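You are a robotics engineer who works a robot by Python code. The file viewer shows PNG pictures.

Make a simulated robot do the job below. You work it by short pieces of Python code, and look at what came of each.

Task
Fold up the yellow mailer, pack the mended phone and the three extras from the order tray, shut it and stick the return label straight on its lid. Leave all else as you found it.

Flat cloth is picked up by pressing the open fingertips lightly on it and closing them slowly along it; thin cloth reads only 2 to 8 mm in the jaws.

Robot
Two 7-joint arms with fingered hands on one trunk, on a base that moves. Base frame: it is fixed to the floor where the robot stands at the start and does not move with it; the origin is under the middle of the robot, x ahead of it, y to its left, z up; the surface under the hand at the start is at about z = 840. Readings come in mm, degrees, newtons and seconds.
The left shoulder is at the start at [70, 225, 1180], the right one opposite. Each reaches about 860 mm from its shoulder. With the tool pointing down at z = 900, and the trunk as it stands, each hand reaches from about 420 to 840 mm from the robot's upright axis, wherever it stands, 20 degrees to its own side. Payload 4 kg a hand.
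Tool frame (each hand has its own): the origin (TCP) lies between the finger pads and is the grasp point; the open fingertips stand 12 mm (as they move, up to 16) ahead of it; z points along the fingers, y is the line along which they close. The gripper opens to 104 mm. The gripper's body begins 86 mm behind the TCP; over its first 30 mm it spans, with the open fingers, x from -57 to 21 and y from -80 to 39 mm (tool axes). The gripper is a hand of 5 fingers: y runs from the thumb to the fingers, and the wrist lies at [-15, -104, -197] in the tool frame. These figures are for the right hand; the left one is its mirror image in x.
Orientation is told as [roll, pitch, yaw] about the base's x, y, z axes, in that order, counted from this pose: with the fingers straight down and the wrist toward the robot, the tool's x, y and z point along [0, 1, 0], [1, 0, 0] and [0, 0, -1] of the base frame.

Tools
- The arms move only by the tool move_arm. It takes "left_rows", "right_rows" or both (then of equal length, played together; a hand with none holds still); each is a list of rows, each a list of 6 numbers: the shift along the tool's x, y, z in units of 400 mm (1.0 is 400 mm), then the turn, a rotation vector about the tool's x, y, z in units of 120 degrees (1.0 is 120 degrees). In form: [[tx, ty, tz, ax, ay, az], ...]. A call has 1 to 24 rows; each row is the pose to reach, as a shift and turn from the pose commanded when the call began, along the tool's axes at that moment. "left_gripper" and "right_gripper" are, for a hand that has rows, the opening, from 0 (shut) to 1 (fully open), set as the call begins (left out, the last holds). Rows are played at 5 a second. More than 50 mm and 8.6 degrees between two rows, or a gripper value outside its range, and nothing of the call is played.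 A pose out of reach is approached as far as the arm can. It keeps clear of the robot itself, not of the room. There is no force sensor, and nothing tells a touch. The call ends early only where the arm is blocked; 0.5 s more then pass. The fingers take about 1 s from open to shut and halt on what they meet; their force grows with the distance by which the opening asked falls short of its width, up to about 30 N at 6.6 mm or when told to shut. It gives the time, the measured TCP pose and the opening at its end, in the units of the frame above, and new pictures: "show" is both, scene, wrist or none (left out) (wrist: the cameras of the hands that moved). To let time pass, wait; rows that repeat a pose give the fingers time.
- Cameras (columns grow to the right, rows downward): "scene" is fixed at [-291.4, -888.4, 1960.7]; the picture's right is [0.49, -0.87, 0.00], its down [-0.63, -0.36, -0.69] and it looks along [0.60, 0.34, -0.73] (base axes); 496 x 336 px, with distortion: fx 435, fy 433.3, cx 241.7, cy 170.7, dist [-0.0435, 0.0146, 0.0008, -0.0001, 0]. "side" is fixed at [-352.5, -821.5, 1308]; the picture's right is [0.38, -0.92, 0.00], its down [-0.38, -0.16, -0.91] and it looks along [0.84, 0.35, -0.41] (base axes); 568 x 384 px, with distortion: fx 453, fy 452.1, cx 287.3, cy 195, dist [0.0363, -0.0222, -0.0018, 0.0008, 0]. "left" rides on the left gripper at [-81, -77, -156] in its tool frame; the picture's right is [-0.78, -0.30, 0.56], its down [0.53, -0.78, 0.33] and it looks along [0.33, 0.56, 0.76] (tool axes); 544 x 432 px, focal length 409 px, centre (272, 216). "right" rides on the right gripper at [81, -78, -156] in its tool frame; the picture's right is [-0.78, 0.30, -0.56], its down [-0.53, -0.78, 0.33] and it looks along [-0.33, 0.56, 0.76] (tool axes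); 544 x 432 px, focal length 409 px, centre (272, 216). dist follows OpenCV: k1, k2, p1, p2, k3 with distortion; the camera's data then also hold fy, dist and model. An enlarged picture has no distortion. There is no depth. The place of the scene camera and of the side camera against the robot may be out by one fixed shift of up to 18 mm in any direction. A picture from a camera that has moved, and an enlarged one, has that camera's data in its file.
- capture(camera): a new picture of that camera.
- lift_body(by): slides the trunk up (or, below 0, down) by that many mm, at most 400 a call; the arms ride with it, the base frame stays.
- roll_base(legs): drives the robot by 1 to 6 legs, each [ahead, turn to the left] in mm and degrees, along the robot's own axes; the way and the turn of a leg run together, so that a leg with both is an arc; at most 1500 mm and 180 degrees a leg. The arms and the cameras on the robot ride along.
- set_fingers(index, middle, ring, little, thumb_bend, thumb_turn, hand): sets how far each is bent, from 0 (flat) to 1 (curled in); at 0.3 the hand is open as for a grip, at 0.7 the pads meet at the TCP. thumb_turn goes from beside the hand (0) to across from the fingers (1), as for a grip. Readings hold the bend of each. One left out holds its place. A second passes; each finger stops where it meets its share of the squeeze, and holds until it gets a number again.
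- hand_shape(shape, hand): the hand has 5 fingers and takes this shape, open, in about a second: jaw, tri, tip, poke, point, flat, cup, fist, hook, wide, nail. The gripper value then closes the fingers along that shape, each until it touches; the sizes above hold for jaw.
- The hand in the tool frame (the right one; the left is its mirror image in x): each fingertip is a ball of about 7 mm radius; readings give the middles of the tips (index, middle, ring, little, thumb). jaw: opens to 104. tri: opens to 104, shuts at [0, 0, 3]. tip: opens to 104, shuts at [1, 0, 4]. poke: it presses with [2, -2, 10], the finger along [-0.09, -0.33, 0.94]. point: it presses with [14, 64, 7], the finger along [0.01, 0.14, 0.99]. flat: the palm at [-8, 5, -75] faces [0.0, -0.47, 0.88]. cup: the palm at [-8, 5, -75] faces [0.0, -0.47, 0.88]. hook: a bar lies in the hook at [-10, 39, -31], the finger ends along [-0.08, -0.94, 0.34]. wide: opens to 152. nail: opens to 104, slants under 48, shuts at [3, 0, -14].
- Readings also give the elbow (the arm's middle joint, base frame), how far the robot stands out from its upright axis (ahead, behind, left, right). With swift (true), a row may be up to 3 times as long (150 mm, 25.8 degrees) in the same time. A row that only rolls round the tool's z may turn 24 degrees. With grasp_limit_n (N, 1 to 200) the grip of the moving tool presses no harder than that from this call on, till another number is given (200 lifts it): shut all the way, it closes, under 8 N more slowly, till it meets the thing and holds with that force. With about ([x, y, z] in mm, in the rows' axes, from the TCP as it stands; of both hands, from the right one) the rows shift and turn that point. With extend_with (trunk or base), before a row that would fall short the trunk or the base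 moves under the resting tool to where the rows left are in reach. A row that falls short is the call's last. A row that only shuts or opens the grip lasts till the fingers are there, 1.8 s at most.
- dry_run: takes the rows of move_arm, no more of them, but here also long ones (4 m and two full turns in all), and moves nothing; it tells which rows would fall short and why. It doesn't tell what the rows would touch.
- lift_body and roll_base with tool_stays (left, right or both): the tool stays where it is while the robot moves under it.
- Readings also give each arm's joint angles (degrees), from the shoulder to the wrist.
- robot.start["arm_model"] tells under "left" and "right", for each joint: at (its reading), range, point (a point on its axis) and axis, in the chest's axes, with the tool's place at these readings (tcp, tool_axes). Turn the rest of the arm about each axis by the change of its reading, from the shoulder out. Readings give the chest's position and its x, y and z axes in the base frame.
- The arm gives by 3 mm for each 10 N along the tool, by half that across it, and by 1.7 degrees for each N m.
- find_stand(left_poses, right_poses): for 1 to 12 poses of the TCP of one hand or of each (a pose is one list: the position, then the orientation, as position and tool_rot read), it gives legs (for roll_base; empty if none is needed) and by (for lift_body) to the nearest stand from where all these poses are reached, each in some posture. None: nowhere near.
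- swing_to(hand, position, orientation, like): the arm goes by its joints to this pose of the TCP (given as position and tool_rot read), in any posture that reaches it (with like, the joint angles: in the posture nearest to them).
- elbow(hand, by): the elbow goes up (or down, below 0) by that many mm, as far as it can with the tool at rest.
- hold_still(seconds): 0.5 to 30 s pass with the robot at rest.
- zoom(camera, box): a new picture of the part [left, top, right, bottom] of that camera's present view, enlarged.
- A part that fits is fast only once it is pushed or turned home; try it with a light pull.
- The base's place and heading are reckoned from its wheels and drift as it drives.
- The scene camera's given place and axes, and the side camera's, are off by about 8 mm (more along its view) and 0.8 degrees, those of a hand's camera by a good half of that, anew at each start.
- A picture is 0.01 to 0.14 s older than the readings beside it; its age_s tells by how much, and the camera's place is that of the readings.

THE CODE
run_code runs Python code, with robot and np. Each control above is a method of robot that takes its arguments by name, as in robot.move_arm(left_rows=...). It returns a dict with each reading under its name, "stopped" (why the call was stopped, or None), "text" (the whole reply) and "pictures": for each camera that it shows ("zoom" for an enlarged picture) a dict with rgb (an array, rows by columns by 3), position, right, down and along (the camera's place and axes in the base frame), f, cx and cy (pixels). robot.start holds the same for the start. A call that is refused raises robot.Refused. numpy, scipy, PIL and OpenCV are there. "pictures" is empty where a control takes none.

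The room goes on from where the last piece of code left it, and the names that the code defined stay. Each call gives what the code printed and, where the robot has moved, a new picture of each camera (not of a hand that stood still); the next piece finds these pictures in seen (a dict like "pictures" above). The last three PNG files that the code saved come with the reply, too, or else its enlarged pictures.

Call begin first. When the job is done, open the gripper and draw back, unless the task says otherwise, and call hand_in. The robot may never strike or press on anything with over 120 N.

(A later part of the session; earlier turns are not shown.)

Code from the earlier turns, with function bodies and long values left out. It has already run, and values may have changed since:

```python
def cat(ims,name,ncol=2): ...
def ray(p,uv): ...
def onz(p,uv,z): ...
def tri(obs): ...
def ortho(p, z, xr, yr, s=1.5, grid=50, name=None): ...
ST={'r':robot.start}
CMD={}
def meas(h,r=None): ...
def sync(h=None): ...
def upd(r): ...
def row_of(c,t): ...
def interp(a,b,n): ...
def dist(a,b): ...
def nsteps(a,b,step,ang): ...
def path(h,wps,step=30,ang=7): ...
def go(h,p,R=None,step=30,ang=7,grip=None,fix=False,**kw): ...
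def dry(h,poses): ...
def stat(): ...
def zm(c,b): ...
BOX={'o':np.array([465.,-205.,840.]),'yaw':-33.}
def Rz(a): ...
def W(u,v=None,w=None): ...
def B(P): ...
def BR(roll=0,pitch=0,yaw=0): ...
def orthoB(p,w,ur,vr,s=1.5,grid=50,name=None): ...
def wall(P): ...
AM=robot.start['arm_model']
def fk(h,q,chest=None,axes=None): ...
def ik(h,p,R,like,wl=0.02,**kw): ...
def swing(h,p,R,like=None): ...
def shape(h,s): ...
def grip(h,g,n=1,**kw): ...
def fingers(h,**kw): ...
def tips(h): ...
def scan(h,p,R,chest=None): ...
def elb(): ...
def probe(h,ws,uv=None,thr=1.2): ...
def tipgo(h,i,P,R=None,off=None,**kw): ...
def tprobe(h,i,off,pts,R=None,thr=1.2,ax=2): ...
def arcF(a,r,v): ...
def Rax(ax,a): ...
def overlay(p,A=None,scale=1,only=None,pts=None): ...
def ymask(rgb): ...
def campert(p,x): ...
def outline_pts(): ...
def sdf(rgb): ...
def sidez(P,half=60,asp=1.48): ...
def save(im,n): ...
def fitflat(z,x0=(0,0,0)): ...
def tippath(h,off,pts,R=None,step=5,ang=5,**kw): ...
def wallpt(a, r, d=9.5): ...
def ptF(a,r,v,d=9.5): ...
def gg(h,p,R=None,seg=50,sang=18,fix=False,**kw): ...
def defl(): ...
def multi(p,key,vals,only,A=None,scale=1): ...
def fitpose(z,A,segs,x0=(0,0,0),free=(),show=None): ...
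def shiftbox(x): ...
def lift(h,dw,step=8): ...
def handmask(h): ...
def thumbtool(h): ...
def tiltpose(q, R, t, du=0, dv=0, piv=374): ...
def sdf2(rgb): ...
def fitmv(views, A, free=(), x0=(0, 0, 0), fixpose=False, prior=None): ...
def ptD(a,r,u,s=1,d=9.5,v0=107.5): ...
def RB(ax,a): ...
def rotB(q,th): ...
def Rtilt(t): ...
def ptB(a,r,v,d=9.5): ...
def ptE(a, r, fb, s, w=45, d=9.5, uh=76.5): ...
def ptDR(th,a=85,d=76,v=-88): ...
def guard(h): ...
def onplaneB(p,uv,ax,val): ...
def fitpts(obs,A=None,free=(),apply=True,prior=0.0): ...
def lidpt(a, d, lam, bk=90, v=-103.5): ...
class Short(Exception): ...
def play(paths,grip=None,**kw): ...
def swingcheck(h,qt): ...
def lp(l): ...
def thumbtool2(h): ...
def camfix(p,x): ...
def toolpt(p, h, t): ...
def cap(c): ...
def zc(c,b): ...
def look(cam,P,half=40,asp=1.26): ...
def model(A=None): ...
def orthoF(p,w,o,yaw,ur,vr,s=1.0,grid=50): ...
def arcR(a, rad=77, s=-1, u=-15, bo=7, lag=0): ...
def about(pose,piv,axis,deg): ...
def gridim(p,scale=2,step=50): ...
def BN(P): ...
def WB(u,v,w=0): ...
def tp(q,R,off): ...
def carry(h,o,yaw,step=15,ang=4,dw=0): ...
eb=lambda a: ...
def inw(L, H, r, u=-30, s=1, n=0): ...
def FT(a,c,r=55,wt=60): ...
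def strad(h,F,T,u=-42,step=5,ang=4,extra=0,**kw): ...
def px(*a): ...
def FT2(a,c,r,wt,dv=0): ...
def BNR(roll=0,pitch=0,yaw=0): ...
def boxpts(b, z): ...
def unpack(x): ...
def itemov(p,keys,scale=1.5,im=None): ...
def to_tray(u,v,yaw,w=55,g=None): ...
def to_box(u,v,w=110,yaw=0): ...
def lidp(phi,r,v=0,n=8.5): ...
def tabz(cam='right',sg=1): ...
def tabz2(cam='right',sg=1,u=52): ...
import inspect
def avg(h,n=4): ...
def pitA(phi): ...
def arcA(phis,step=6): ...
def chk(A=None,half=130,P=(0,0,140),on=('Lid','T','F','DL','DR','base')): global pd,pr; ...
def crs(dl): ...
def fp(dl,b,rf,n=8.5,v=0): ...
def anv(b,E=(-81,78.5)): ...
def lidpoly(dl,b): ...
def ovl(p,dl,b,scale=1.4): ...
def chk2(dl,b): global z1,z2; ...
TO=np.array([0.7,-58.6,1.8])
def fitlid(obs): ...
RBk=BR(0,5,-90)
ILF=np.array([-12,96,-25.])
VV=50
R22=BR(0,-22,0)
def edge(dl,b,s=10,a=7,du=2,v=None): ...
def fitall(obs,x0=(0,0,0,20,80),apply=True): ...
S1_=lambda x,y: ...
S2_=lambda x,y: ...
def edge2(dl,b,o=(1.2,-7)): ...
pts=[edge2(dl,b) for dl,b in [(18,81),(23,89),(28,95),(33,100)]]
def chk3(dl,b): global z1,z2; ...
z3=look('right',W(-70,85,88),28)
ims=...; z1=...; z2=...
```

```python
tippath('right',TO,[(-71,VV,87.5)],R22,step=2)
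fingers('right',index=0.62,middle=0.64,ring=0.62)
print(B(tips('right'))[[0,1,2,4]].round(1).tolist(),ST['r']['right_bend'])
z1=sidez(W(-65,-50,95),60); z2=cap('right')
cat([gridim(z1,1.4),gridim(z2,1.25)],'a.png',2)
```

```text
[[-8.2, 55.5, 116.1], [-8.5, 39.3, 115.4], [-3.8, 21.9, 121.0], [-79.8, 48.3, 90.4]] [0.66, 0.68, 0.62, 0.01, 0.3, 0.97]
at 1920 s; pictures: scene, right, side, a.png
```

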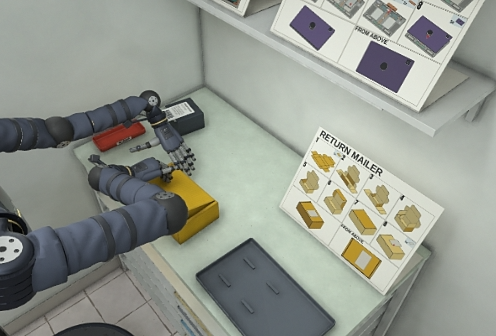

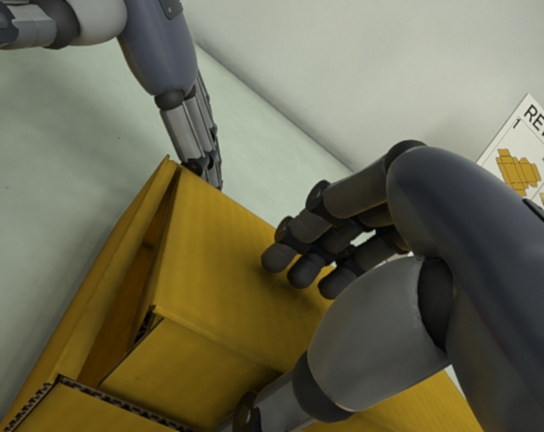

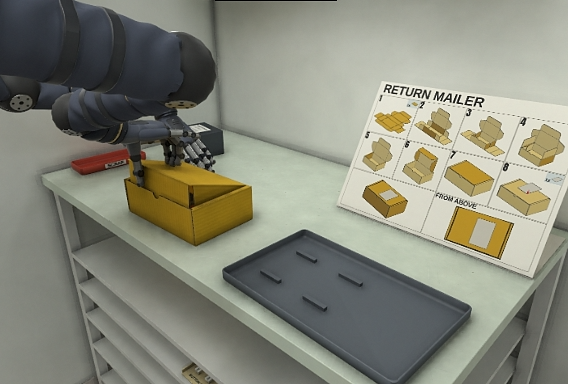

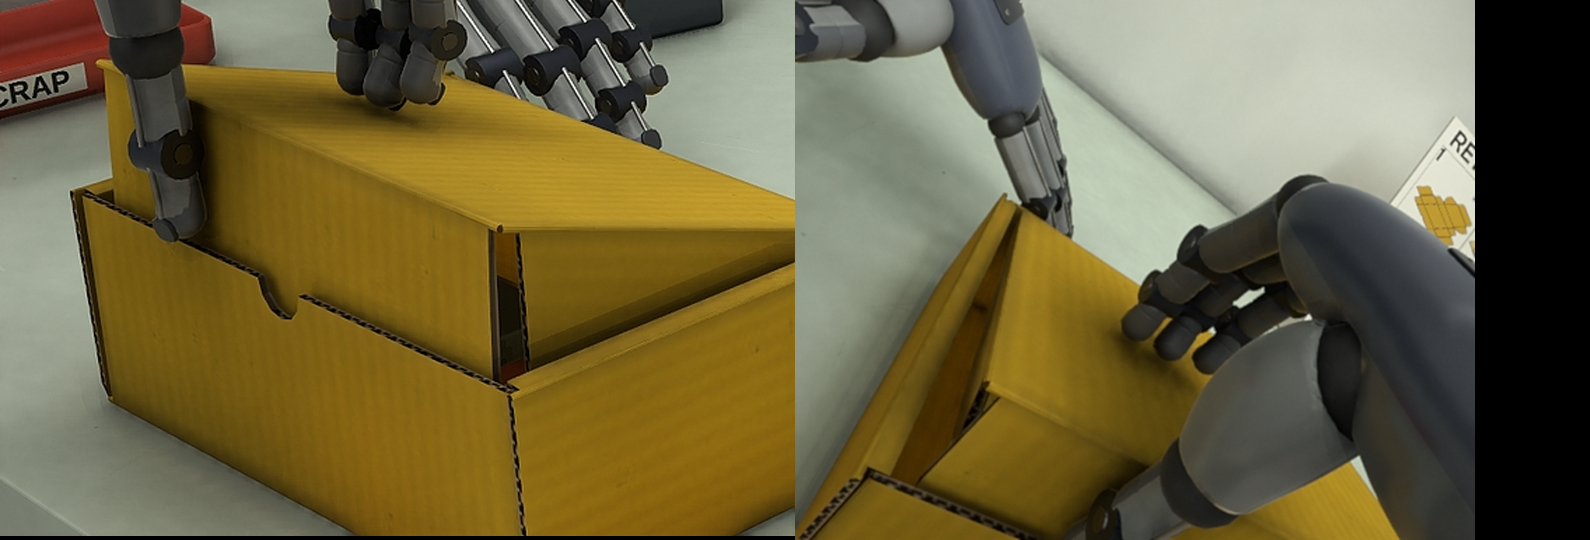

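```python
tippath('right',TO,[(-85,VV,92),(-106,VV,95)],R22,step=5)
print(B(tips('right'))[[0,1,2,4]].round(1).tolist())
z0=sidez(W(-45,-50,80),75)
tippath('right',TO,[(-108,VV,78),(-110,VV,62)],R22,step=4)
print(B(tips('right'))[[0,1,2,4]].round(1).tolist(),ST['r']['right_bend'],(B(meas('right')[0])-B(CMD['right'][0])).round(1))
z1=sidez(W(-45,-50,80),75); z2=cap('right')
cat([gridim(z0,1.4),gridim(z1,1.4),gridim(z2,1.25)],'a.png',2)
```

```text
[[-34.3, 53.9, 124.0], [-37.4, 37.6, 122.8], [-36.1, 21.0, 128.0], [-107.5, 48.9, 96.7]]
[[-39.1, 54.8, 89.3], [-37.6, 37.4, 91.0], [-40.9, 22.0, 93.3], [-112.2, 49.7, 62.0]] [0.62, 0.6, 0.62, 0.01, 0.34, 0.97] [-1.5 -0.1  0.9]
at 1925 s; pictures: scene, right, side, a.png
```

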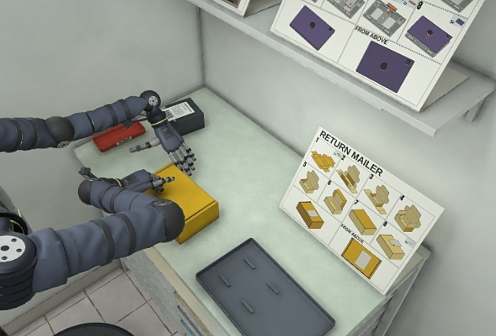

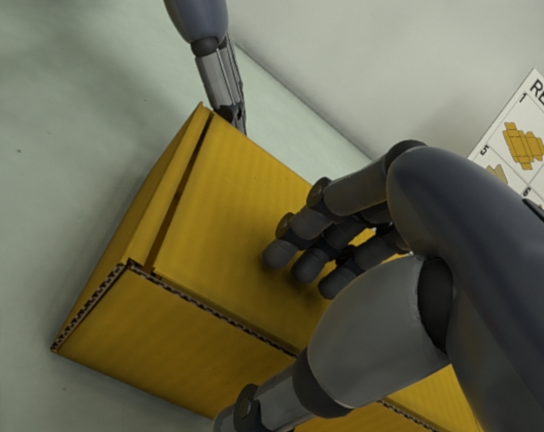

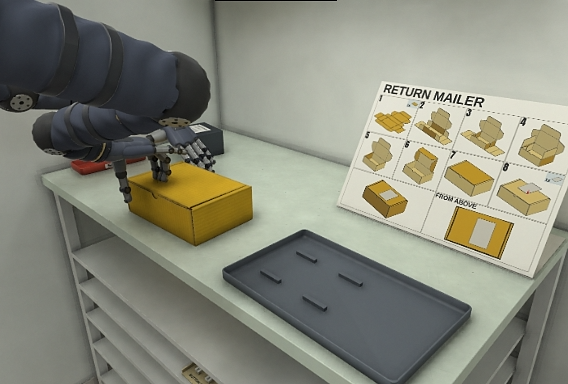

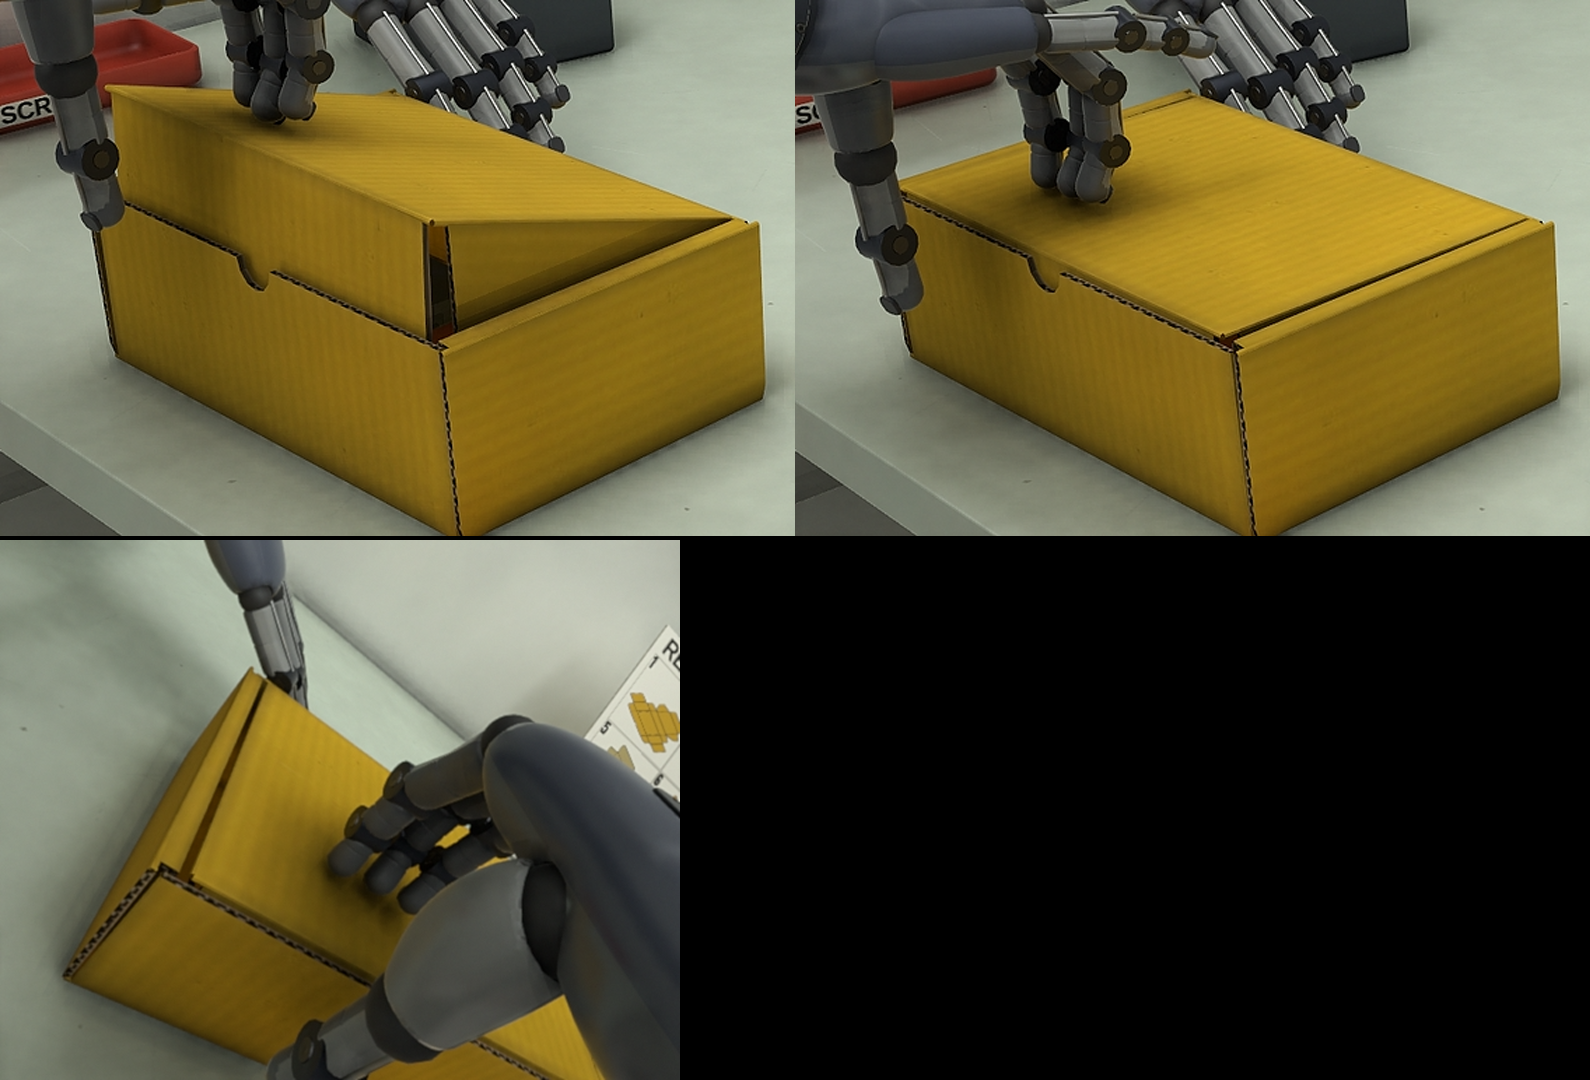

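```python
ims=[]
for w in [59,56]:
    tippath('right',TO,[(-110,VV,w)],R22,step=2)
    print(B(tips('right'))[[0,1,2]].round(1).tolist(),ST['r']['right_bend'],(B(meas('right')[0])-B(CMD['right'][0])).round(1))
    ims+=[sidez(W(-70,-105,78),25)['rgb'],look('right',W(-74,108,78),20)['rgb']]
cat(ims,'a.png',2)
```

```text
[[-38.1, 55.8, 87.5], [-42.8, 40.4, 86.3], [-39.8, 23.0, 91.4]] [0.62, 0.66, 0.62, 0.01, 0.34, 0.97] [-0.5  0.9  2. ]
[[-38.7, 54.3, 85.5], [-39.3, 40.8, 84.8], [-40.5, 21.5, 89.4]] [0.62, 0.61, 0.62, 0.01, 0.34, 0.97] [-1.1 -0.6  3. ]
at 1927 s; pictures: scene, right, side, a.png
```

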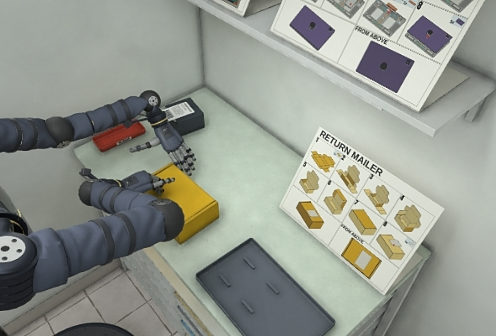

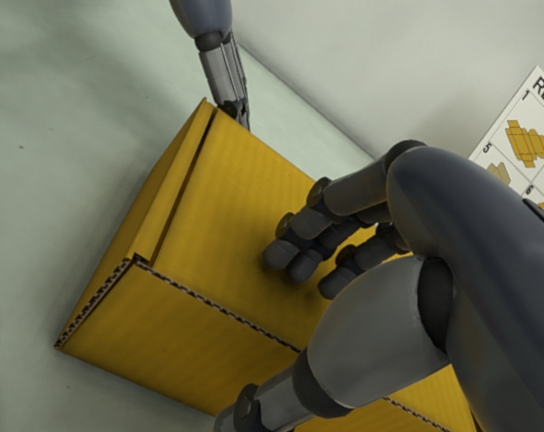

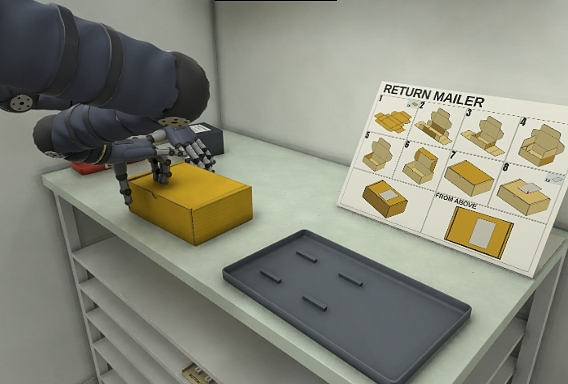

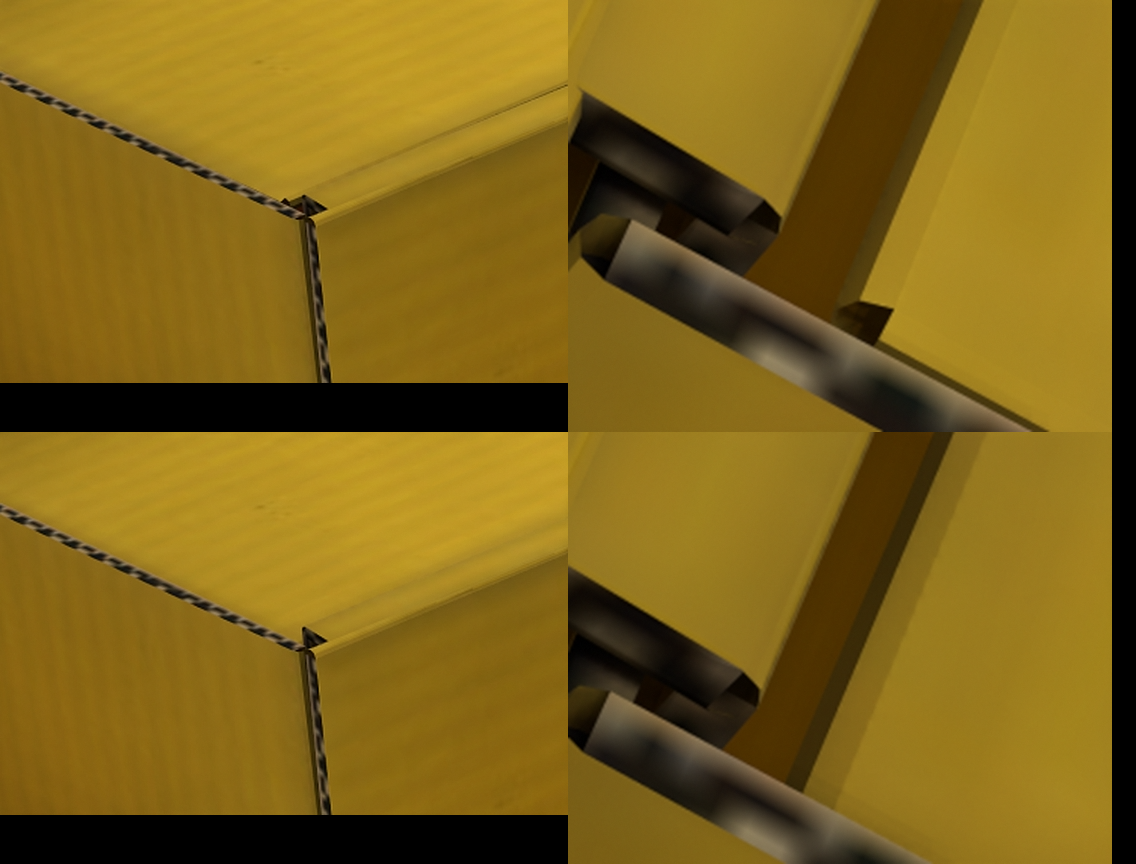

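```python
for i in range(2): upd(robot.hold_still(seconds=30))
tippath('right',TO,[(-110,VV,70)],R22,step=2)
tippath('right',TO,[(-120,VV,130)],R22,step=12)
tippath('left',ILF,[(100,80,55),(100,100,130)],RBk,step=10)
a=[sidez(W(-70,-105,78),25)['rgb'],look('right',W(-74,108,78),20)['rgb']]
upd(robot.hold_still(seconds=20))
a+=[sidez(W(-70,-105,78),25)['rgb'],look('right',W(-74,108,78),20)['rgb']]
cat(a,'a.png',2)
```

```text
at 2013 s; pictures: scene, right, left, side, a.png
```

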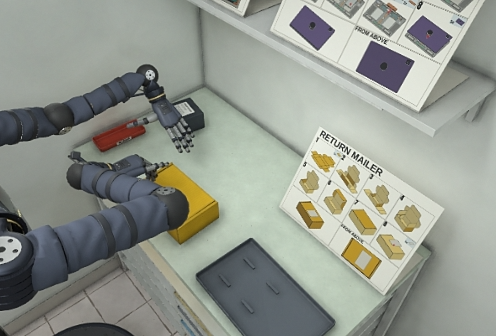

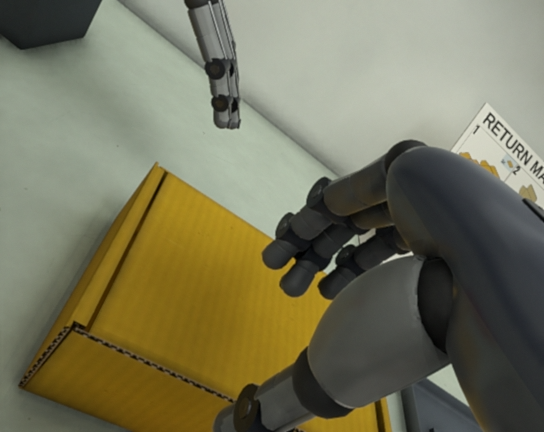

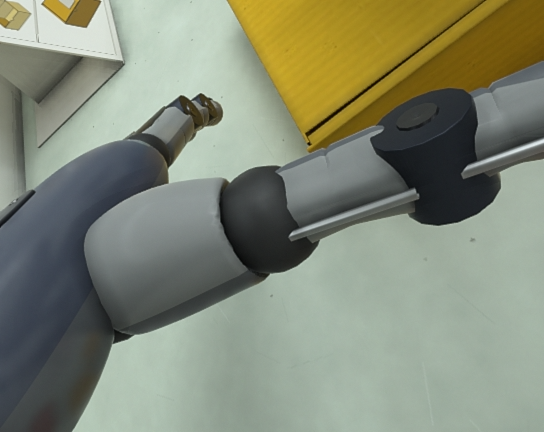

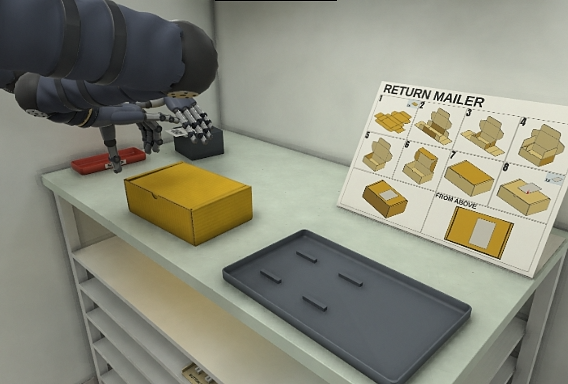

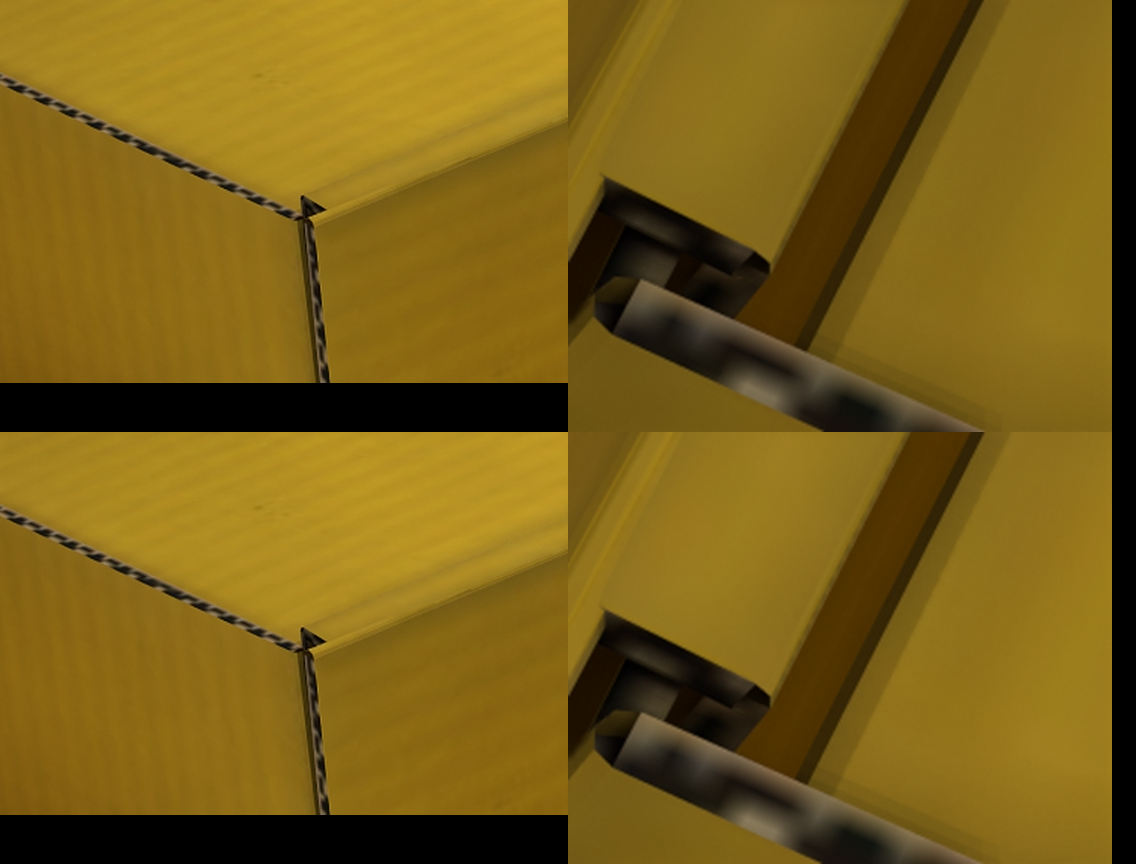

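```python
shape('right','jaw'); grip('right',1.0)
gg('right',W(-130,-60,230),BR(0,0,10))
gg('right',W(-130,-220,230),BR(0,0,10))
gg('left',W(40,190,200),BR(0,0,-60))
shape('left','jaw'); grip('left',1.0)
gg('left',W(-20,170,230),BR(0,0,-20))
stat(); print(elb())
LC=WB(190,305,65)
zs=sidez(LC,55); zc_=look('scene',LC,55)
cat([gridim(zs,1.5),gridim(zc_,1.7)],'a.png',2)
```

```text
left [443.7, -104.0, 1070.5] [-0.1, -0.4, -39.8] w 96.3 j [26.7, 28.4, -10.0, 121.6, 36.5, -100.1, 11.2] elb [235.9, 152.8, 1054.3] err [-1.  -0.3  0.5]
right [208.5, -434.2, 1072.3] [0.2, -0.4, -9.4] w 97.9 j [85.5, 63.3, -93.6, 141.1, 47.7, -72.5, 71.8] elb [-84.9, -675.7, 1287.5] err [-2.2  0.3  2.3]
base [-112.1, -111.9, -22.2] chest [-111.5, -115.7, 1302.7] t 2027.1
162
at 2027 s; pictures: scene, right, left, side, a.png
```

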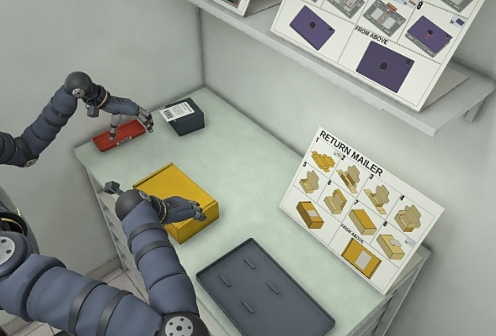

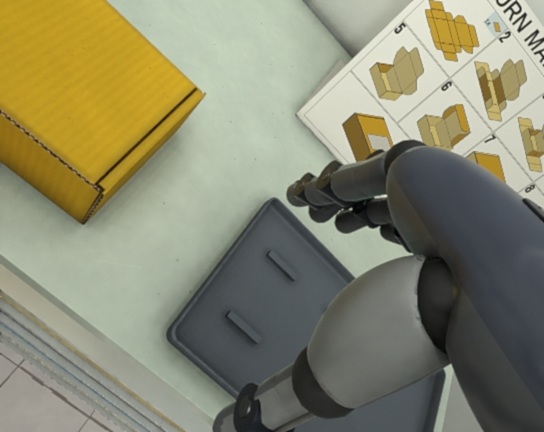

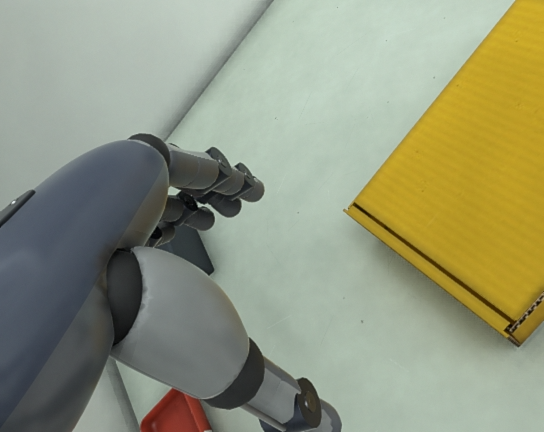

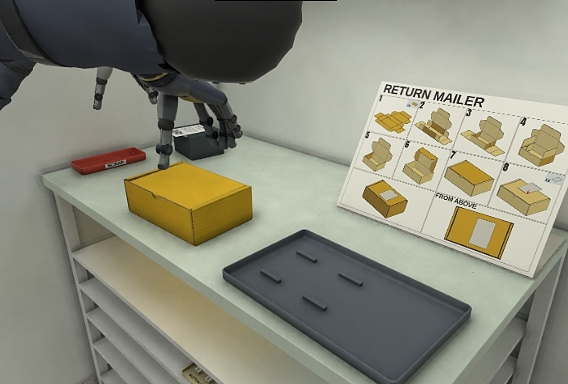

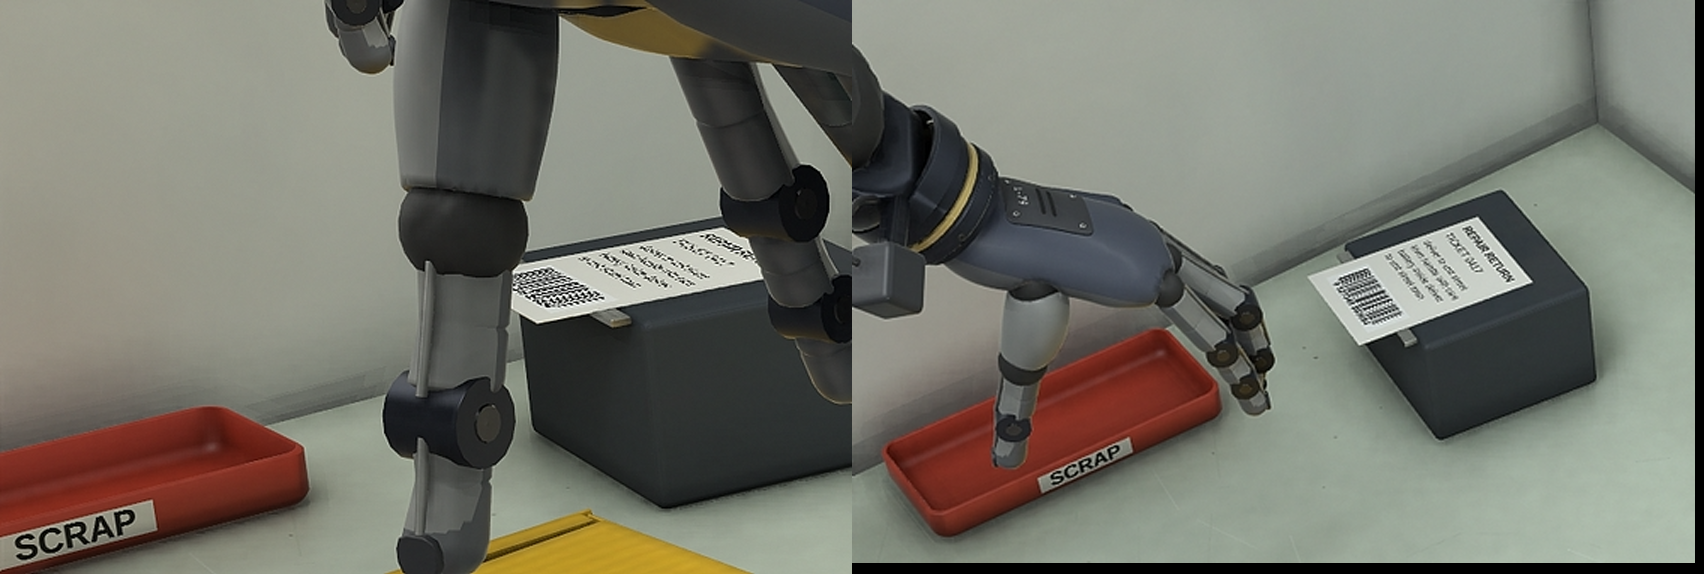

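```python
gg('right',W(-150,-330,330),BR(0,0,10))
LC=WB(200,310,65)
zs=sidez(LC,35); zc_=look('scene',LC,38)
cat([gridim(zs,1.5),gridim(zc_,1.7)],'a.png',2)
```

```text
at 2033 s; pictures: scene, right, side, a.png
```

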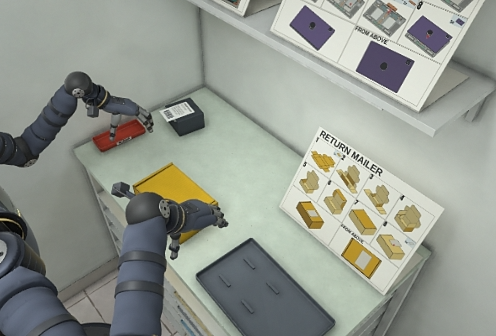

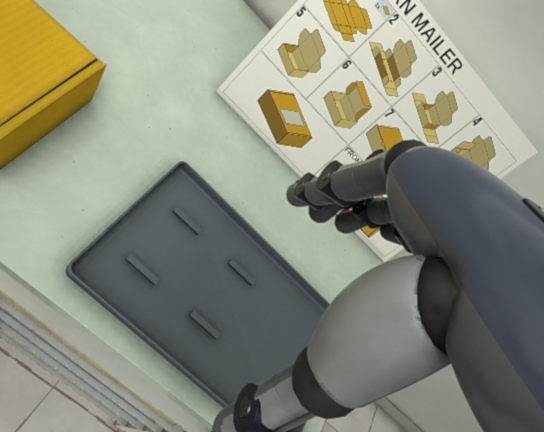

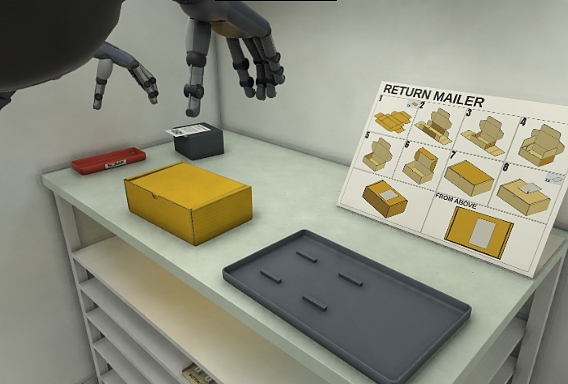

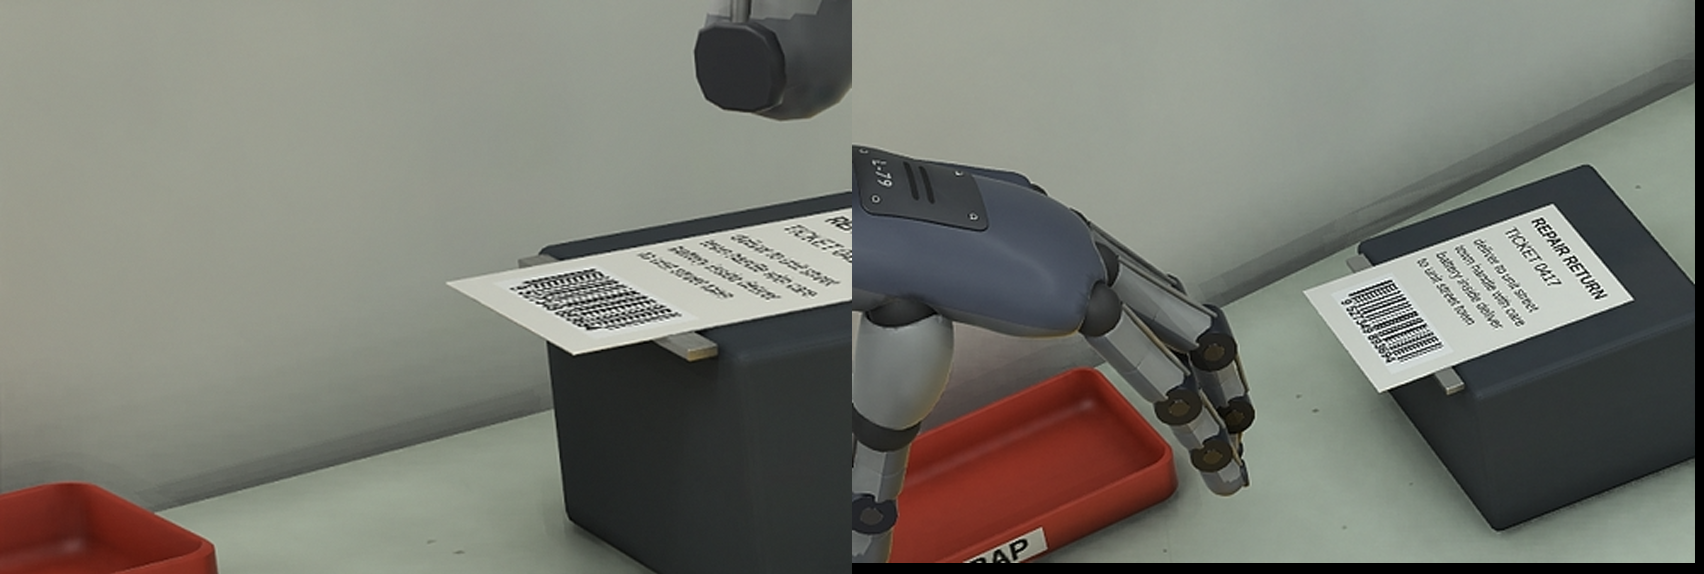

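```python
A_=lambda x,y: np.array([x,y])/1.5
C_=lambda x,y: np.array([x-852,y])/1.7
for nm,a,c in [('FL',(447,283),(1304,291)),('FR',(575,354),(1381,392)),('barR',(692,351),(1449,388))]:
    r=tri([(zs,A_(*a)),(zc_,C_(*c))]); print(nm,BN(r[0]).round(1),np.round(r[1],1).tolist())
print('foot FL side',BN(onz(zs,A_(569,519),840)).round(1))
print('foot FR scene',BN(onz(zc_,C_(1495,530),840)).round(1))
for z in [900,905,910,915]:
    print(z,[BN(onz(zc_,C_(*c),z)).round(1).tolist() for c in [(1304,291),(1381,392),(1633,299),(1553,204)]],[BN(onz(zs,A_(*c),z)).round(1).tolist() for c in [(447,283),(575,354)]])
print('scrap',BN(onz(zc_,C_(1172,500),840)).round(1),BN(onz(zc_,C_(1172,455),860)).round(1),BN(onz(zc_,C_(1090,368),860)).round(1))
print(BN(BOX['o']),BOX['yaw'])
r=ST['r']; print({k:r[k] for k in r if k.startswith(('chest','robot','stands','base','trunk'))})
print(BN(np.array([-112,-112,840.])))
```

```text
FL [202.5 295.5  68.2] [[9.9, 0.1], [-5.3, 0.2]]
FR [188.2 217.1  69.3] [[8.6, 0.1], [-4.5, 0.1]]
barR [211.4 202.4  67.9] [[8.2, 0.2], [-4.4, 0.1]]
foot FL side [225.1 295.3   0. ]
foot FR scene [216.7 185.1   0. ]
900 [[210.5, 302.9, 60.0], [196.3, 225.6, 60.0], [310.7, 206.4, 60.0], [325.1, 282.5, 60.0]] [[214.4, 323.2, 60.0], [202.4, 246.2, 60.0]]
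905 [[207.4, 296.9, 65.0], [193.2, 220.0, 65.0], [307.0, 200.9, 65.0], [321.4, 276.7, 65.0]] [[205.6, 308.0, 65.0], [193.7, 231.9, 65.0]]
910 [[204.2, 291.0, 70.0], [190.2, 214.5, 70.0], [303.4, 195.4, 70.0], [317.7, 270.9, 70.0]] [[196.7, 292.7, 70.0], [185.0, 217.6, 70.0]]
915 [[201.1, 285.1, 75.0], [187.1, 208.9, 75.0], [299.8, 190.0, 75.0], [314.0, 265.1, 75.0]] [[187.8, 277.4, 75.0], [176.2, 203.2, 75.0]]
scrap [126.4 291.1   0. ] [131.8 293.5  20. ] [137.1 366.3  20. ]
[   0.4 -107.6    0. ] -19.524717795769934
{'trunk travel left (down, up)': [-797.0, 143.0], 'robot x, y, heading': [-112.1, -111.9, -22.2], 'stands out': [588.0, 270.0, 452.0, 621.0], 'chest position': [-111.6, -115.7, 1302.7], 'chest axes': [[0.9257, -0.3783, 0.0001], [0.3783, 0.9257, 0.0001], [-0.0001, -0.0001, 1.0]]}
[-540.8 -145.5    0. ]
at 2033 s; pictures: none, as the robot has not moved
```

```python
print(AM['left']['range'])
like=np.array(ST['r']['left_joint angles'],float)
def rep(h,p,R,like,tag=''):
    q,e=ik(h,p,R,like); J=fk(h,q)[2]
    print(tag,BN(p).round(),q.round(),round(e,1),'elb',BN(J[3]).round(),'wr',BN(J[5]).round()); return q
q=like
for pit,P in [(0,(60,150,230)),(-20,(100,200,200)),(-40,(140,240,150)),(-55,(170,258,100)),(-62,(205,253,71))]:
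    q=rep('left',WB(*P),BNR(0,pit,-9.5),q,str(pit))
for pit,P in [(-62,(150,240,130)),(-65,(60,80,170)),(-70,(-20,-60,150)),(-72,(-45,-110,108))]:
    q=rep('left',WB(*P),BNR(0,pit,0),q,str(pit))
print(BN(fk('left',like)[2][0]).round(),BN(fk('left',like)[2][1]).round(),BN(fk('left',like)[2][2]).round())
```

```text
[[-66.0, 170.0], [-23.0, 147.0], [-147.0, 147.0], [2.0, 144.0], [-164.0, 164.0], [-115.0, 115.0], [-172.0, 172.0]]
0 [ 60. 150. 230.] [ 35.  31.  -7. 101.  36. -93.   5.] 0.0 elb [-283.  240.  241.] wr [-41. 182. 427.]
-20 [100. 200. 200.] [ 22.  31.   4.  98.  38. -64.  -7.] 0.0 elb [-337.  243.  208.] wr [-61. 242. 350.]
-40 [140. 240. 150.] [ 16.  27.   9.  82.  62. -32. -39.] 0.0 elb [-362.  225.  186.] wr [-62. 289. 234.]
-55 [170. 258. 100.] [  26.   11.   33.   55.   95.  -43. -102.] 0.0 elb [-305.  147.  182.] wr [-46. 309. 128.]
-62 [205. 253.  71.] [  44.   17.   45.   14.  107.  -55. -138.] 0.1 elb [-237.  182.  247.] wr [-13. 304.  71.]
-62 [150. 240. 130.] [  22.   -2.   41.   71.   93.  -38. -106.] 0.0 elb [-325.   76.  163.] wr [-73. 255. 130.]
-65 [ 60.  80. 170.] [   1.  -21.   24.  103.   88.  -27. -104.] 0.0 elb [-444.  -36.  152.] wr [-163.   95.  159.]
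-70 [-20. -60. 150.] [ -19.  -21.   -2.  104.  150.  -22. -170.] 5.0 elb [-548.  -42.  165.] wr [-241.  -38.  121.]
-72 [ -45. -110.  108.] [ -21.  -21.   -3.   96.  149.  -32. -170.] 23.6 elb [-558.  -42.  168.] wr [-262.  -60.   76.]
[-466.    5.  463.] [-464.   75.  463.] [-424.  121.  385.]
at 2033 s; pictures: none, as the robot has not moved
```

```python
ch0=np.array(ST['r']['chest position'])
def rep(h,p,R,like,tag='',dz=0):
    ch=ch0+[0,0,dz]
    q,e=ik(h,p,R,like,chest=ch); J=fk(h,q,chest=ch)[2]
    print(tag,BN(p).round(),q.round(),round(e,1),'elb',BN(J[3]).round(),'wr',BN(J[5]).round()); return q
for dz in [-100,-180]:
    print('dz',dz)
    q=np.array([30,20,-20,70,-20,40,20.])
    for pit,yaw,P in [(-62,-9.5,(120,267,110)),(-62,-9.5,(205,253,71)),(-62,-9.5,(150,240,130)),(-65,-5,(60,80,170)),(-70,0,(-20,-60,150)),(-72,1.5,(-45,-110,108)),(-72,1.5,(-110,-110,108))]:
        q=rep('left',WB(*P),BNR(0,pit,yaw),q,str(pit),dz)
```

```text
dz -100
-62 [120. 267. 110.] [ 8. 44. -5. 83.  0. 14. 45.] 0.0 elb [-407.  303.  130.] wr [-98. 319. 110.]
-62 [205. 253.  71.] [ 28.  35. -16.  56.  -5.  24.  44.] 0.0 elb [-314.  256.  131.] wr [-13. 305.  71.]
-62 [150. 240. 130.] [15. 42. -9. 82. -3.  9. 47.] 0.0 elb [-378.  294.  130.] wr [-68. 292. 130.]
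-65 [ 60.  80. 170.] [ -0.  19.  -5. 117. -20. -15.  38.] 0.0 elb [-444.  183.   51.] wr [-161.  114.  159.]
-70 [-20. -60. 150.] [ -8.  10. -30. 121. -87. -33.  81.] 0.0 elb [-489.  122.   36.] wr [-241.  -45.  119.]
-72 [ -45. -110.  108.] [  -7.    9.  -42.  111. -105.  -45.   95.] 0.0 elb [-487.  113.   35.] wr [-265. -101.   70.]
-72 [-110. -110.  108.] [ -15.   12.  -47.  117. -111.  -50.   95.] 0.0 elb [-534.  133.   45.] wr [-330. -101.   70.]
dz -180
-62 [120. 267. 110.] [ 9. 53. -6. 92.  6.  4. 48.] 0.0 elb [-407.  337.   89.] wr [-98. 319. 110.]
-62 [205. 253.  71.] [ 30.  44. -20.  69.   1.  12.  47.] 0.0 elb [-323.  295.   80.] wr [-13. 305.  71.]
-62 [150. 240. 130.] [ 19.  52. -13.  91.   4.  -1.  50.] 0.0 elb [-374.  329.   92.] wr [-68. 292. 130.]
-65 [ 60.  80. 170.] [  9.  31. -10. 125. -16. -31.  45.] 0.0 elb [-398.  243.    6.] wr [-161.  114.  159.]
-70 [-20. -60. 150.] [ -4.   3. -27. 131. -60. -32.  48.] 0.0 elb [-470.   82.  -48.] wr [-241.  -45.  119.]
-72 [ -45. -110.  108.] [ -6.   4. -39. 123. -90. -39.  72.] 0.0 elb [-485.   86.  -47.] wr [-265. -101.   70.]
-72 [-110. -110.  108.] [-15.   8. -46. 130. -98. -44.  75.] 0.0 elb [-534.  107.  -39.] wr [-330. -101.   70.]
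at 2033 s; pictures: none, as the robot has not moved
```

```python
gg('left',WB(20,120,320),BNR(0,-15,-15))
r=upd(robot.lift_body(by=-100)); sync()
shape('left','tri')
grip('left',0.0,grasp_limit_n=5); upd(robot.hold_still(seconds=1)); print(np.round(ST['r']['left_fingertips'],1),ST['r']['left_bend'])
grip('left',0.35,grasp_limit_n=200); upd(robot.hold_still(seconds=0.5)); print(np.round(ST['r']['left_fingertips'],1),ST['r']['left_bend'])
stat(); print(elb()); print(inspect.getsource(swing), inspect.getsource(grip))
ch0=np.array(ST['r']['chest position'])
q=rep('left',WB(60,215,190),BNR(0,-60,-9.5),np.array([5,32,-5,100,0,0,40.]))
```

```text
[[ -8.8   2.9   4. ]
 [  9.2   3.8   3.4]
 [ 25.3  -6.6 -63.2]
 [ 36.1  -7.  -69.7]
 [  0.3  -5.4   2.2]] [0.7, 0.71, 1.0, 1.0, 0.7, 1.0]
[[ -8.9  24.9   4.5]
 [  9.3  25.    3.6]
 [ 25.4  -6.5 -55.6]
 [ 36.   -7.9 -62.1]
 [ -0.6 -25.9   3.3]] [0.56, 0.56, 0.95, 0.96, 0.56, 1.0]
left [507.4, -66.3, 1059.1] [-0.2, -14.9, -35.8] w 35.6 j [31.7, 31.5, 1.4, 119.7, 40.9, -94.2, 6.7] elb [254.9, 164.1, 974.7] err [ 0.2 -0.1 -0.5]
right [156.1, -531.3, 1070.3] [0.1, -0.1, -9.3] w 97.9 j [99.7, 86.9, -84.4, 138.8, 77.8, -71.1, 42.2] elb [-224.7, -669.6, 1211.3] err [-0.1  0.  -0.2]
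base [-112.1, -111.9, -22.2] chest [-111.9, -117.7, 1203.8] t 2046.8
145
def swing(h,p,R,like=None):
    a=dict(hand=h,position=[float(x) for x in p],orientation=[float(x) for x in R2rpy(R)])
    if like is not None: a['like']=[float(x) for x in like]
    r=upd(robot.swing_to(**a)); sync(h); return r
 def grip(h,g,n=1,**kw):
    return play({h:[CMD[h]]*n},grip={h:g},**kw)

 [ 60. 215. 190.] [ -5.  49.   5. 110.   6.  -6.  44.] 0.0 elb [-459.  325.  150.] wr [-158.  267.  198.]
at 2047 s; pictures: scene, right, left, side
```

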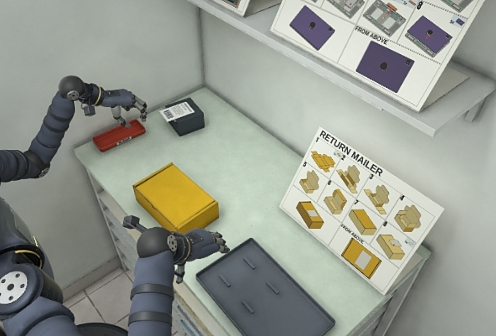

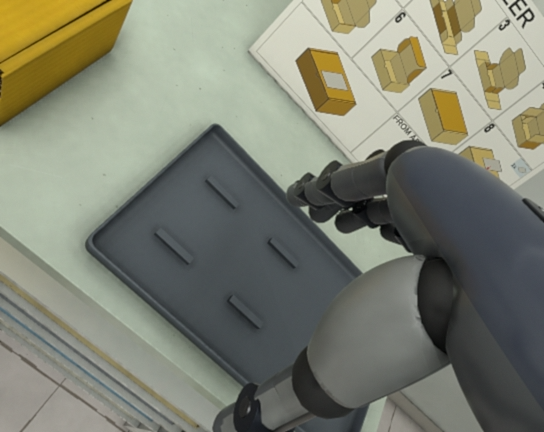

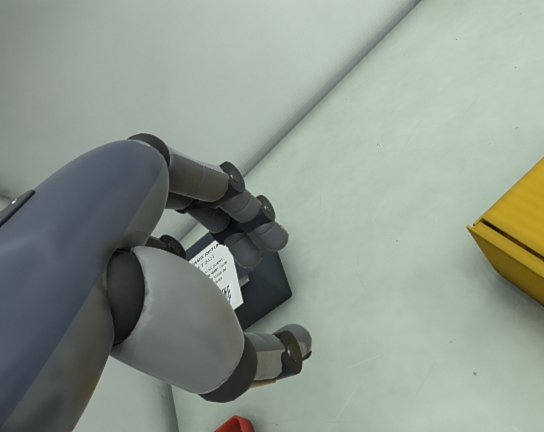

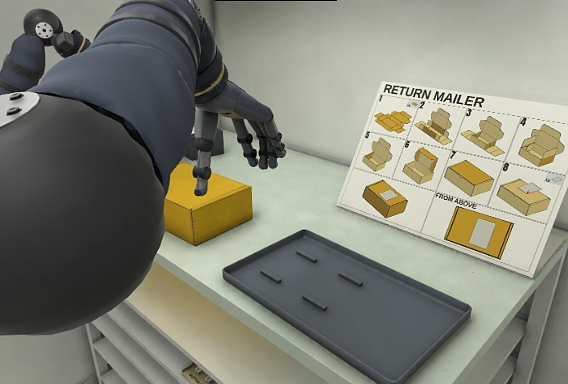

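```python
gg('right',WB(-60,-400,190),BNR(0,-20,10))
for k in range(3):
    upd(robot.elbow(hand='right',by=-100))
print(BN(ST['r']['right_elbow']).round(),ST['r']['right_joint angles'])
for like in ([15,30,-10,75,-30,20,70],[10,20,-10,75,-50,25,85]):
    q=np.array(like,float)
    for pit,P in [(-60,(130,262,150)),(-60,(160,260,80)),(-60,(205,253,71))]:
        q2,e=ik('left',WB(*P),BNR(0,pit,-9.5),q,wl=0.2); J=fk('left',q2)[2]; print(P,q2.round(),round(e,1),BN(J[3]).round(),wall(J[3]).round(),BN(J[5]).round())
```

```text
[-364. -478.   68.] [17.3, 17.5, 7.6, 138.4, 28.0, -97.8, 3.3]
(130, 262, 150) [ 11.  47.  -5.  87. -27.   7.  75.] 0.8 [-397.  314.  142.] 75.0 [-87. 314. 157.]
(160, 260, 80) [ 17.  35.  -3.  71. -31.  18.  67.] 0.1 [-364.  262.  108.] 127.0 [-58. 312.  88.]
(205, 253, 71) [ 27.  31.  -6.  58. -32.  22.  63.] 0.7 [-314.  239.  116.] 149.0 [-13. 304.  80.]
(130, 262, 150) [ 10.  44.  -1.  87. -48.   9.  93.] 1.2 [-396.  301.  129.] 87.0 [-87. 314. 156.]
(160, 260, 80) [ 17.  30.   5.  71. -51.  22.  79.] 0.3 [-359.  239.   94.] 150.0 [-58. 311.  88.]
(205, 253, 71) [ 27.  26.   3.  58. -50.  25.  73.] 1.0 [-310.  218.  106.] 171.0 [-13. 304.  80.]
at 2053 s; pictures: scene, right, side
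```

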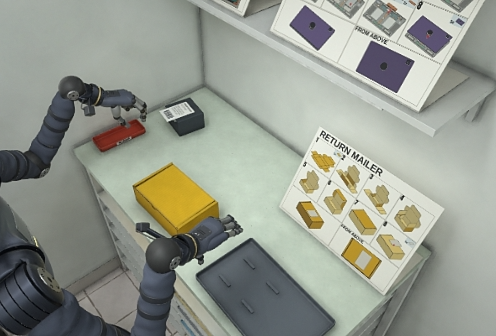

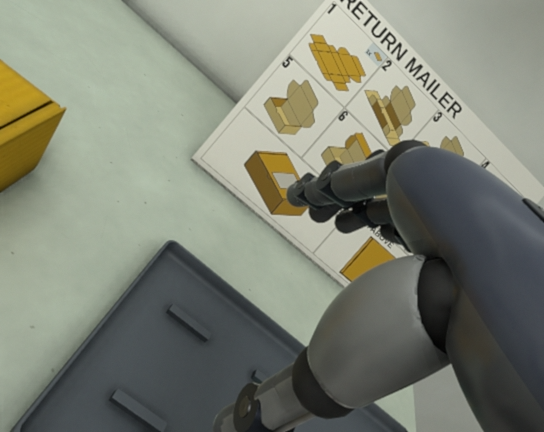

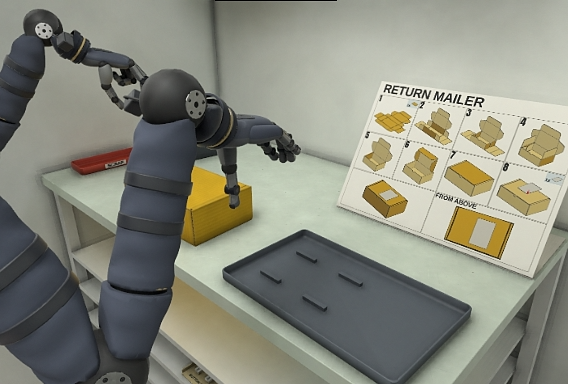

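```python
gg('right',WB(20,-470,125),BNR(0,-45,0))
print(BN(ST['r']['right_elbow']).round(),ST['r']['right_joint angles'])
qt,e=ik('left',WB(120,225,140),BNR(0,-58,-9.5),np.array([10,30,0,90,-50,12,90.]),wl=0.1)
q0=np.array(ST['r']['left_joint angles'],float)
for t in np.linspace(0,1,7):
    q=q0+(qt-q0)*t; p,R,J=fk('left',q); print(q.round(),BN(p).round(),'elb',wall(J[3]).round(),'wr',BN(J[5]).round(),'thumb',BN(p+R@np.array([0,-55,-40])).round())
```

```text
[-432. -680.  244.] [16.9, 69.8, -41.3, 122.0, -25.7, -42.7, 93.1]
[ 32.  32.   1. 120.  41. -95.   7.] [ 20. 121. 219.] elb 144.0 wr [-123.  175.  383.] thumb [-42. 138. 243.]
[ 28.  34.  -0. 115.  27. -79.  21.] [ 73. 172. 214.] elb 132.0 wr [-105.  187.  349.] thumb [  6. 169. 228.]
[ 24.  37.  -2. 111.  12. -63.  36.] [109. 224. 217.] elb 119.0 wr [-92. 201. 312.] thumb [ 43. 206. 217.]
[ 20.  39.  -3. 107.  -2. -47.  50.] [129. 259. 224.] elb 107.0 wr [-85. 217. 274.] thumb [ 66. 236. 210.]
[ 16.  42.  -5. 103. -17. -32.  65.] [138. 268. 222.] elb 96.0 wr [-83. 235. 234.] thumb [ 77. 250. 197.]
[ 12.  45.  -7.  98. -31. -16.  79.] [136. 252. 198.] elb 85.0 wr [-87. 255. 194.] thumb [ 76. 246. 167.]
[  9.  47.  -8.  94. -46.  -0.  94.] [120. 225. 140.] elb 74.0 wr [-97. 277. 155.] thumb [ 58. 235. 114.]
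at 2059 s; pictures: scene, right, side
```

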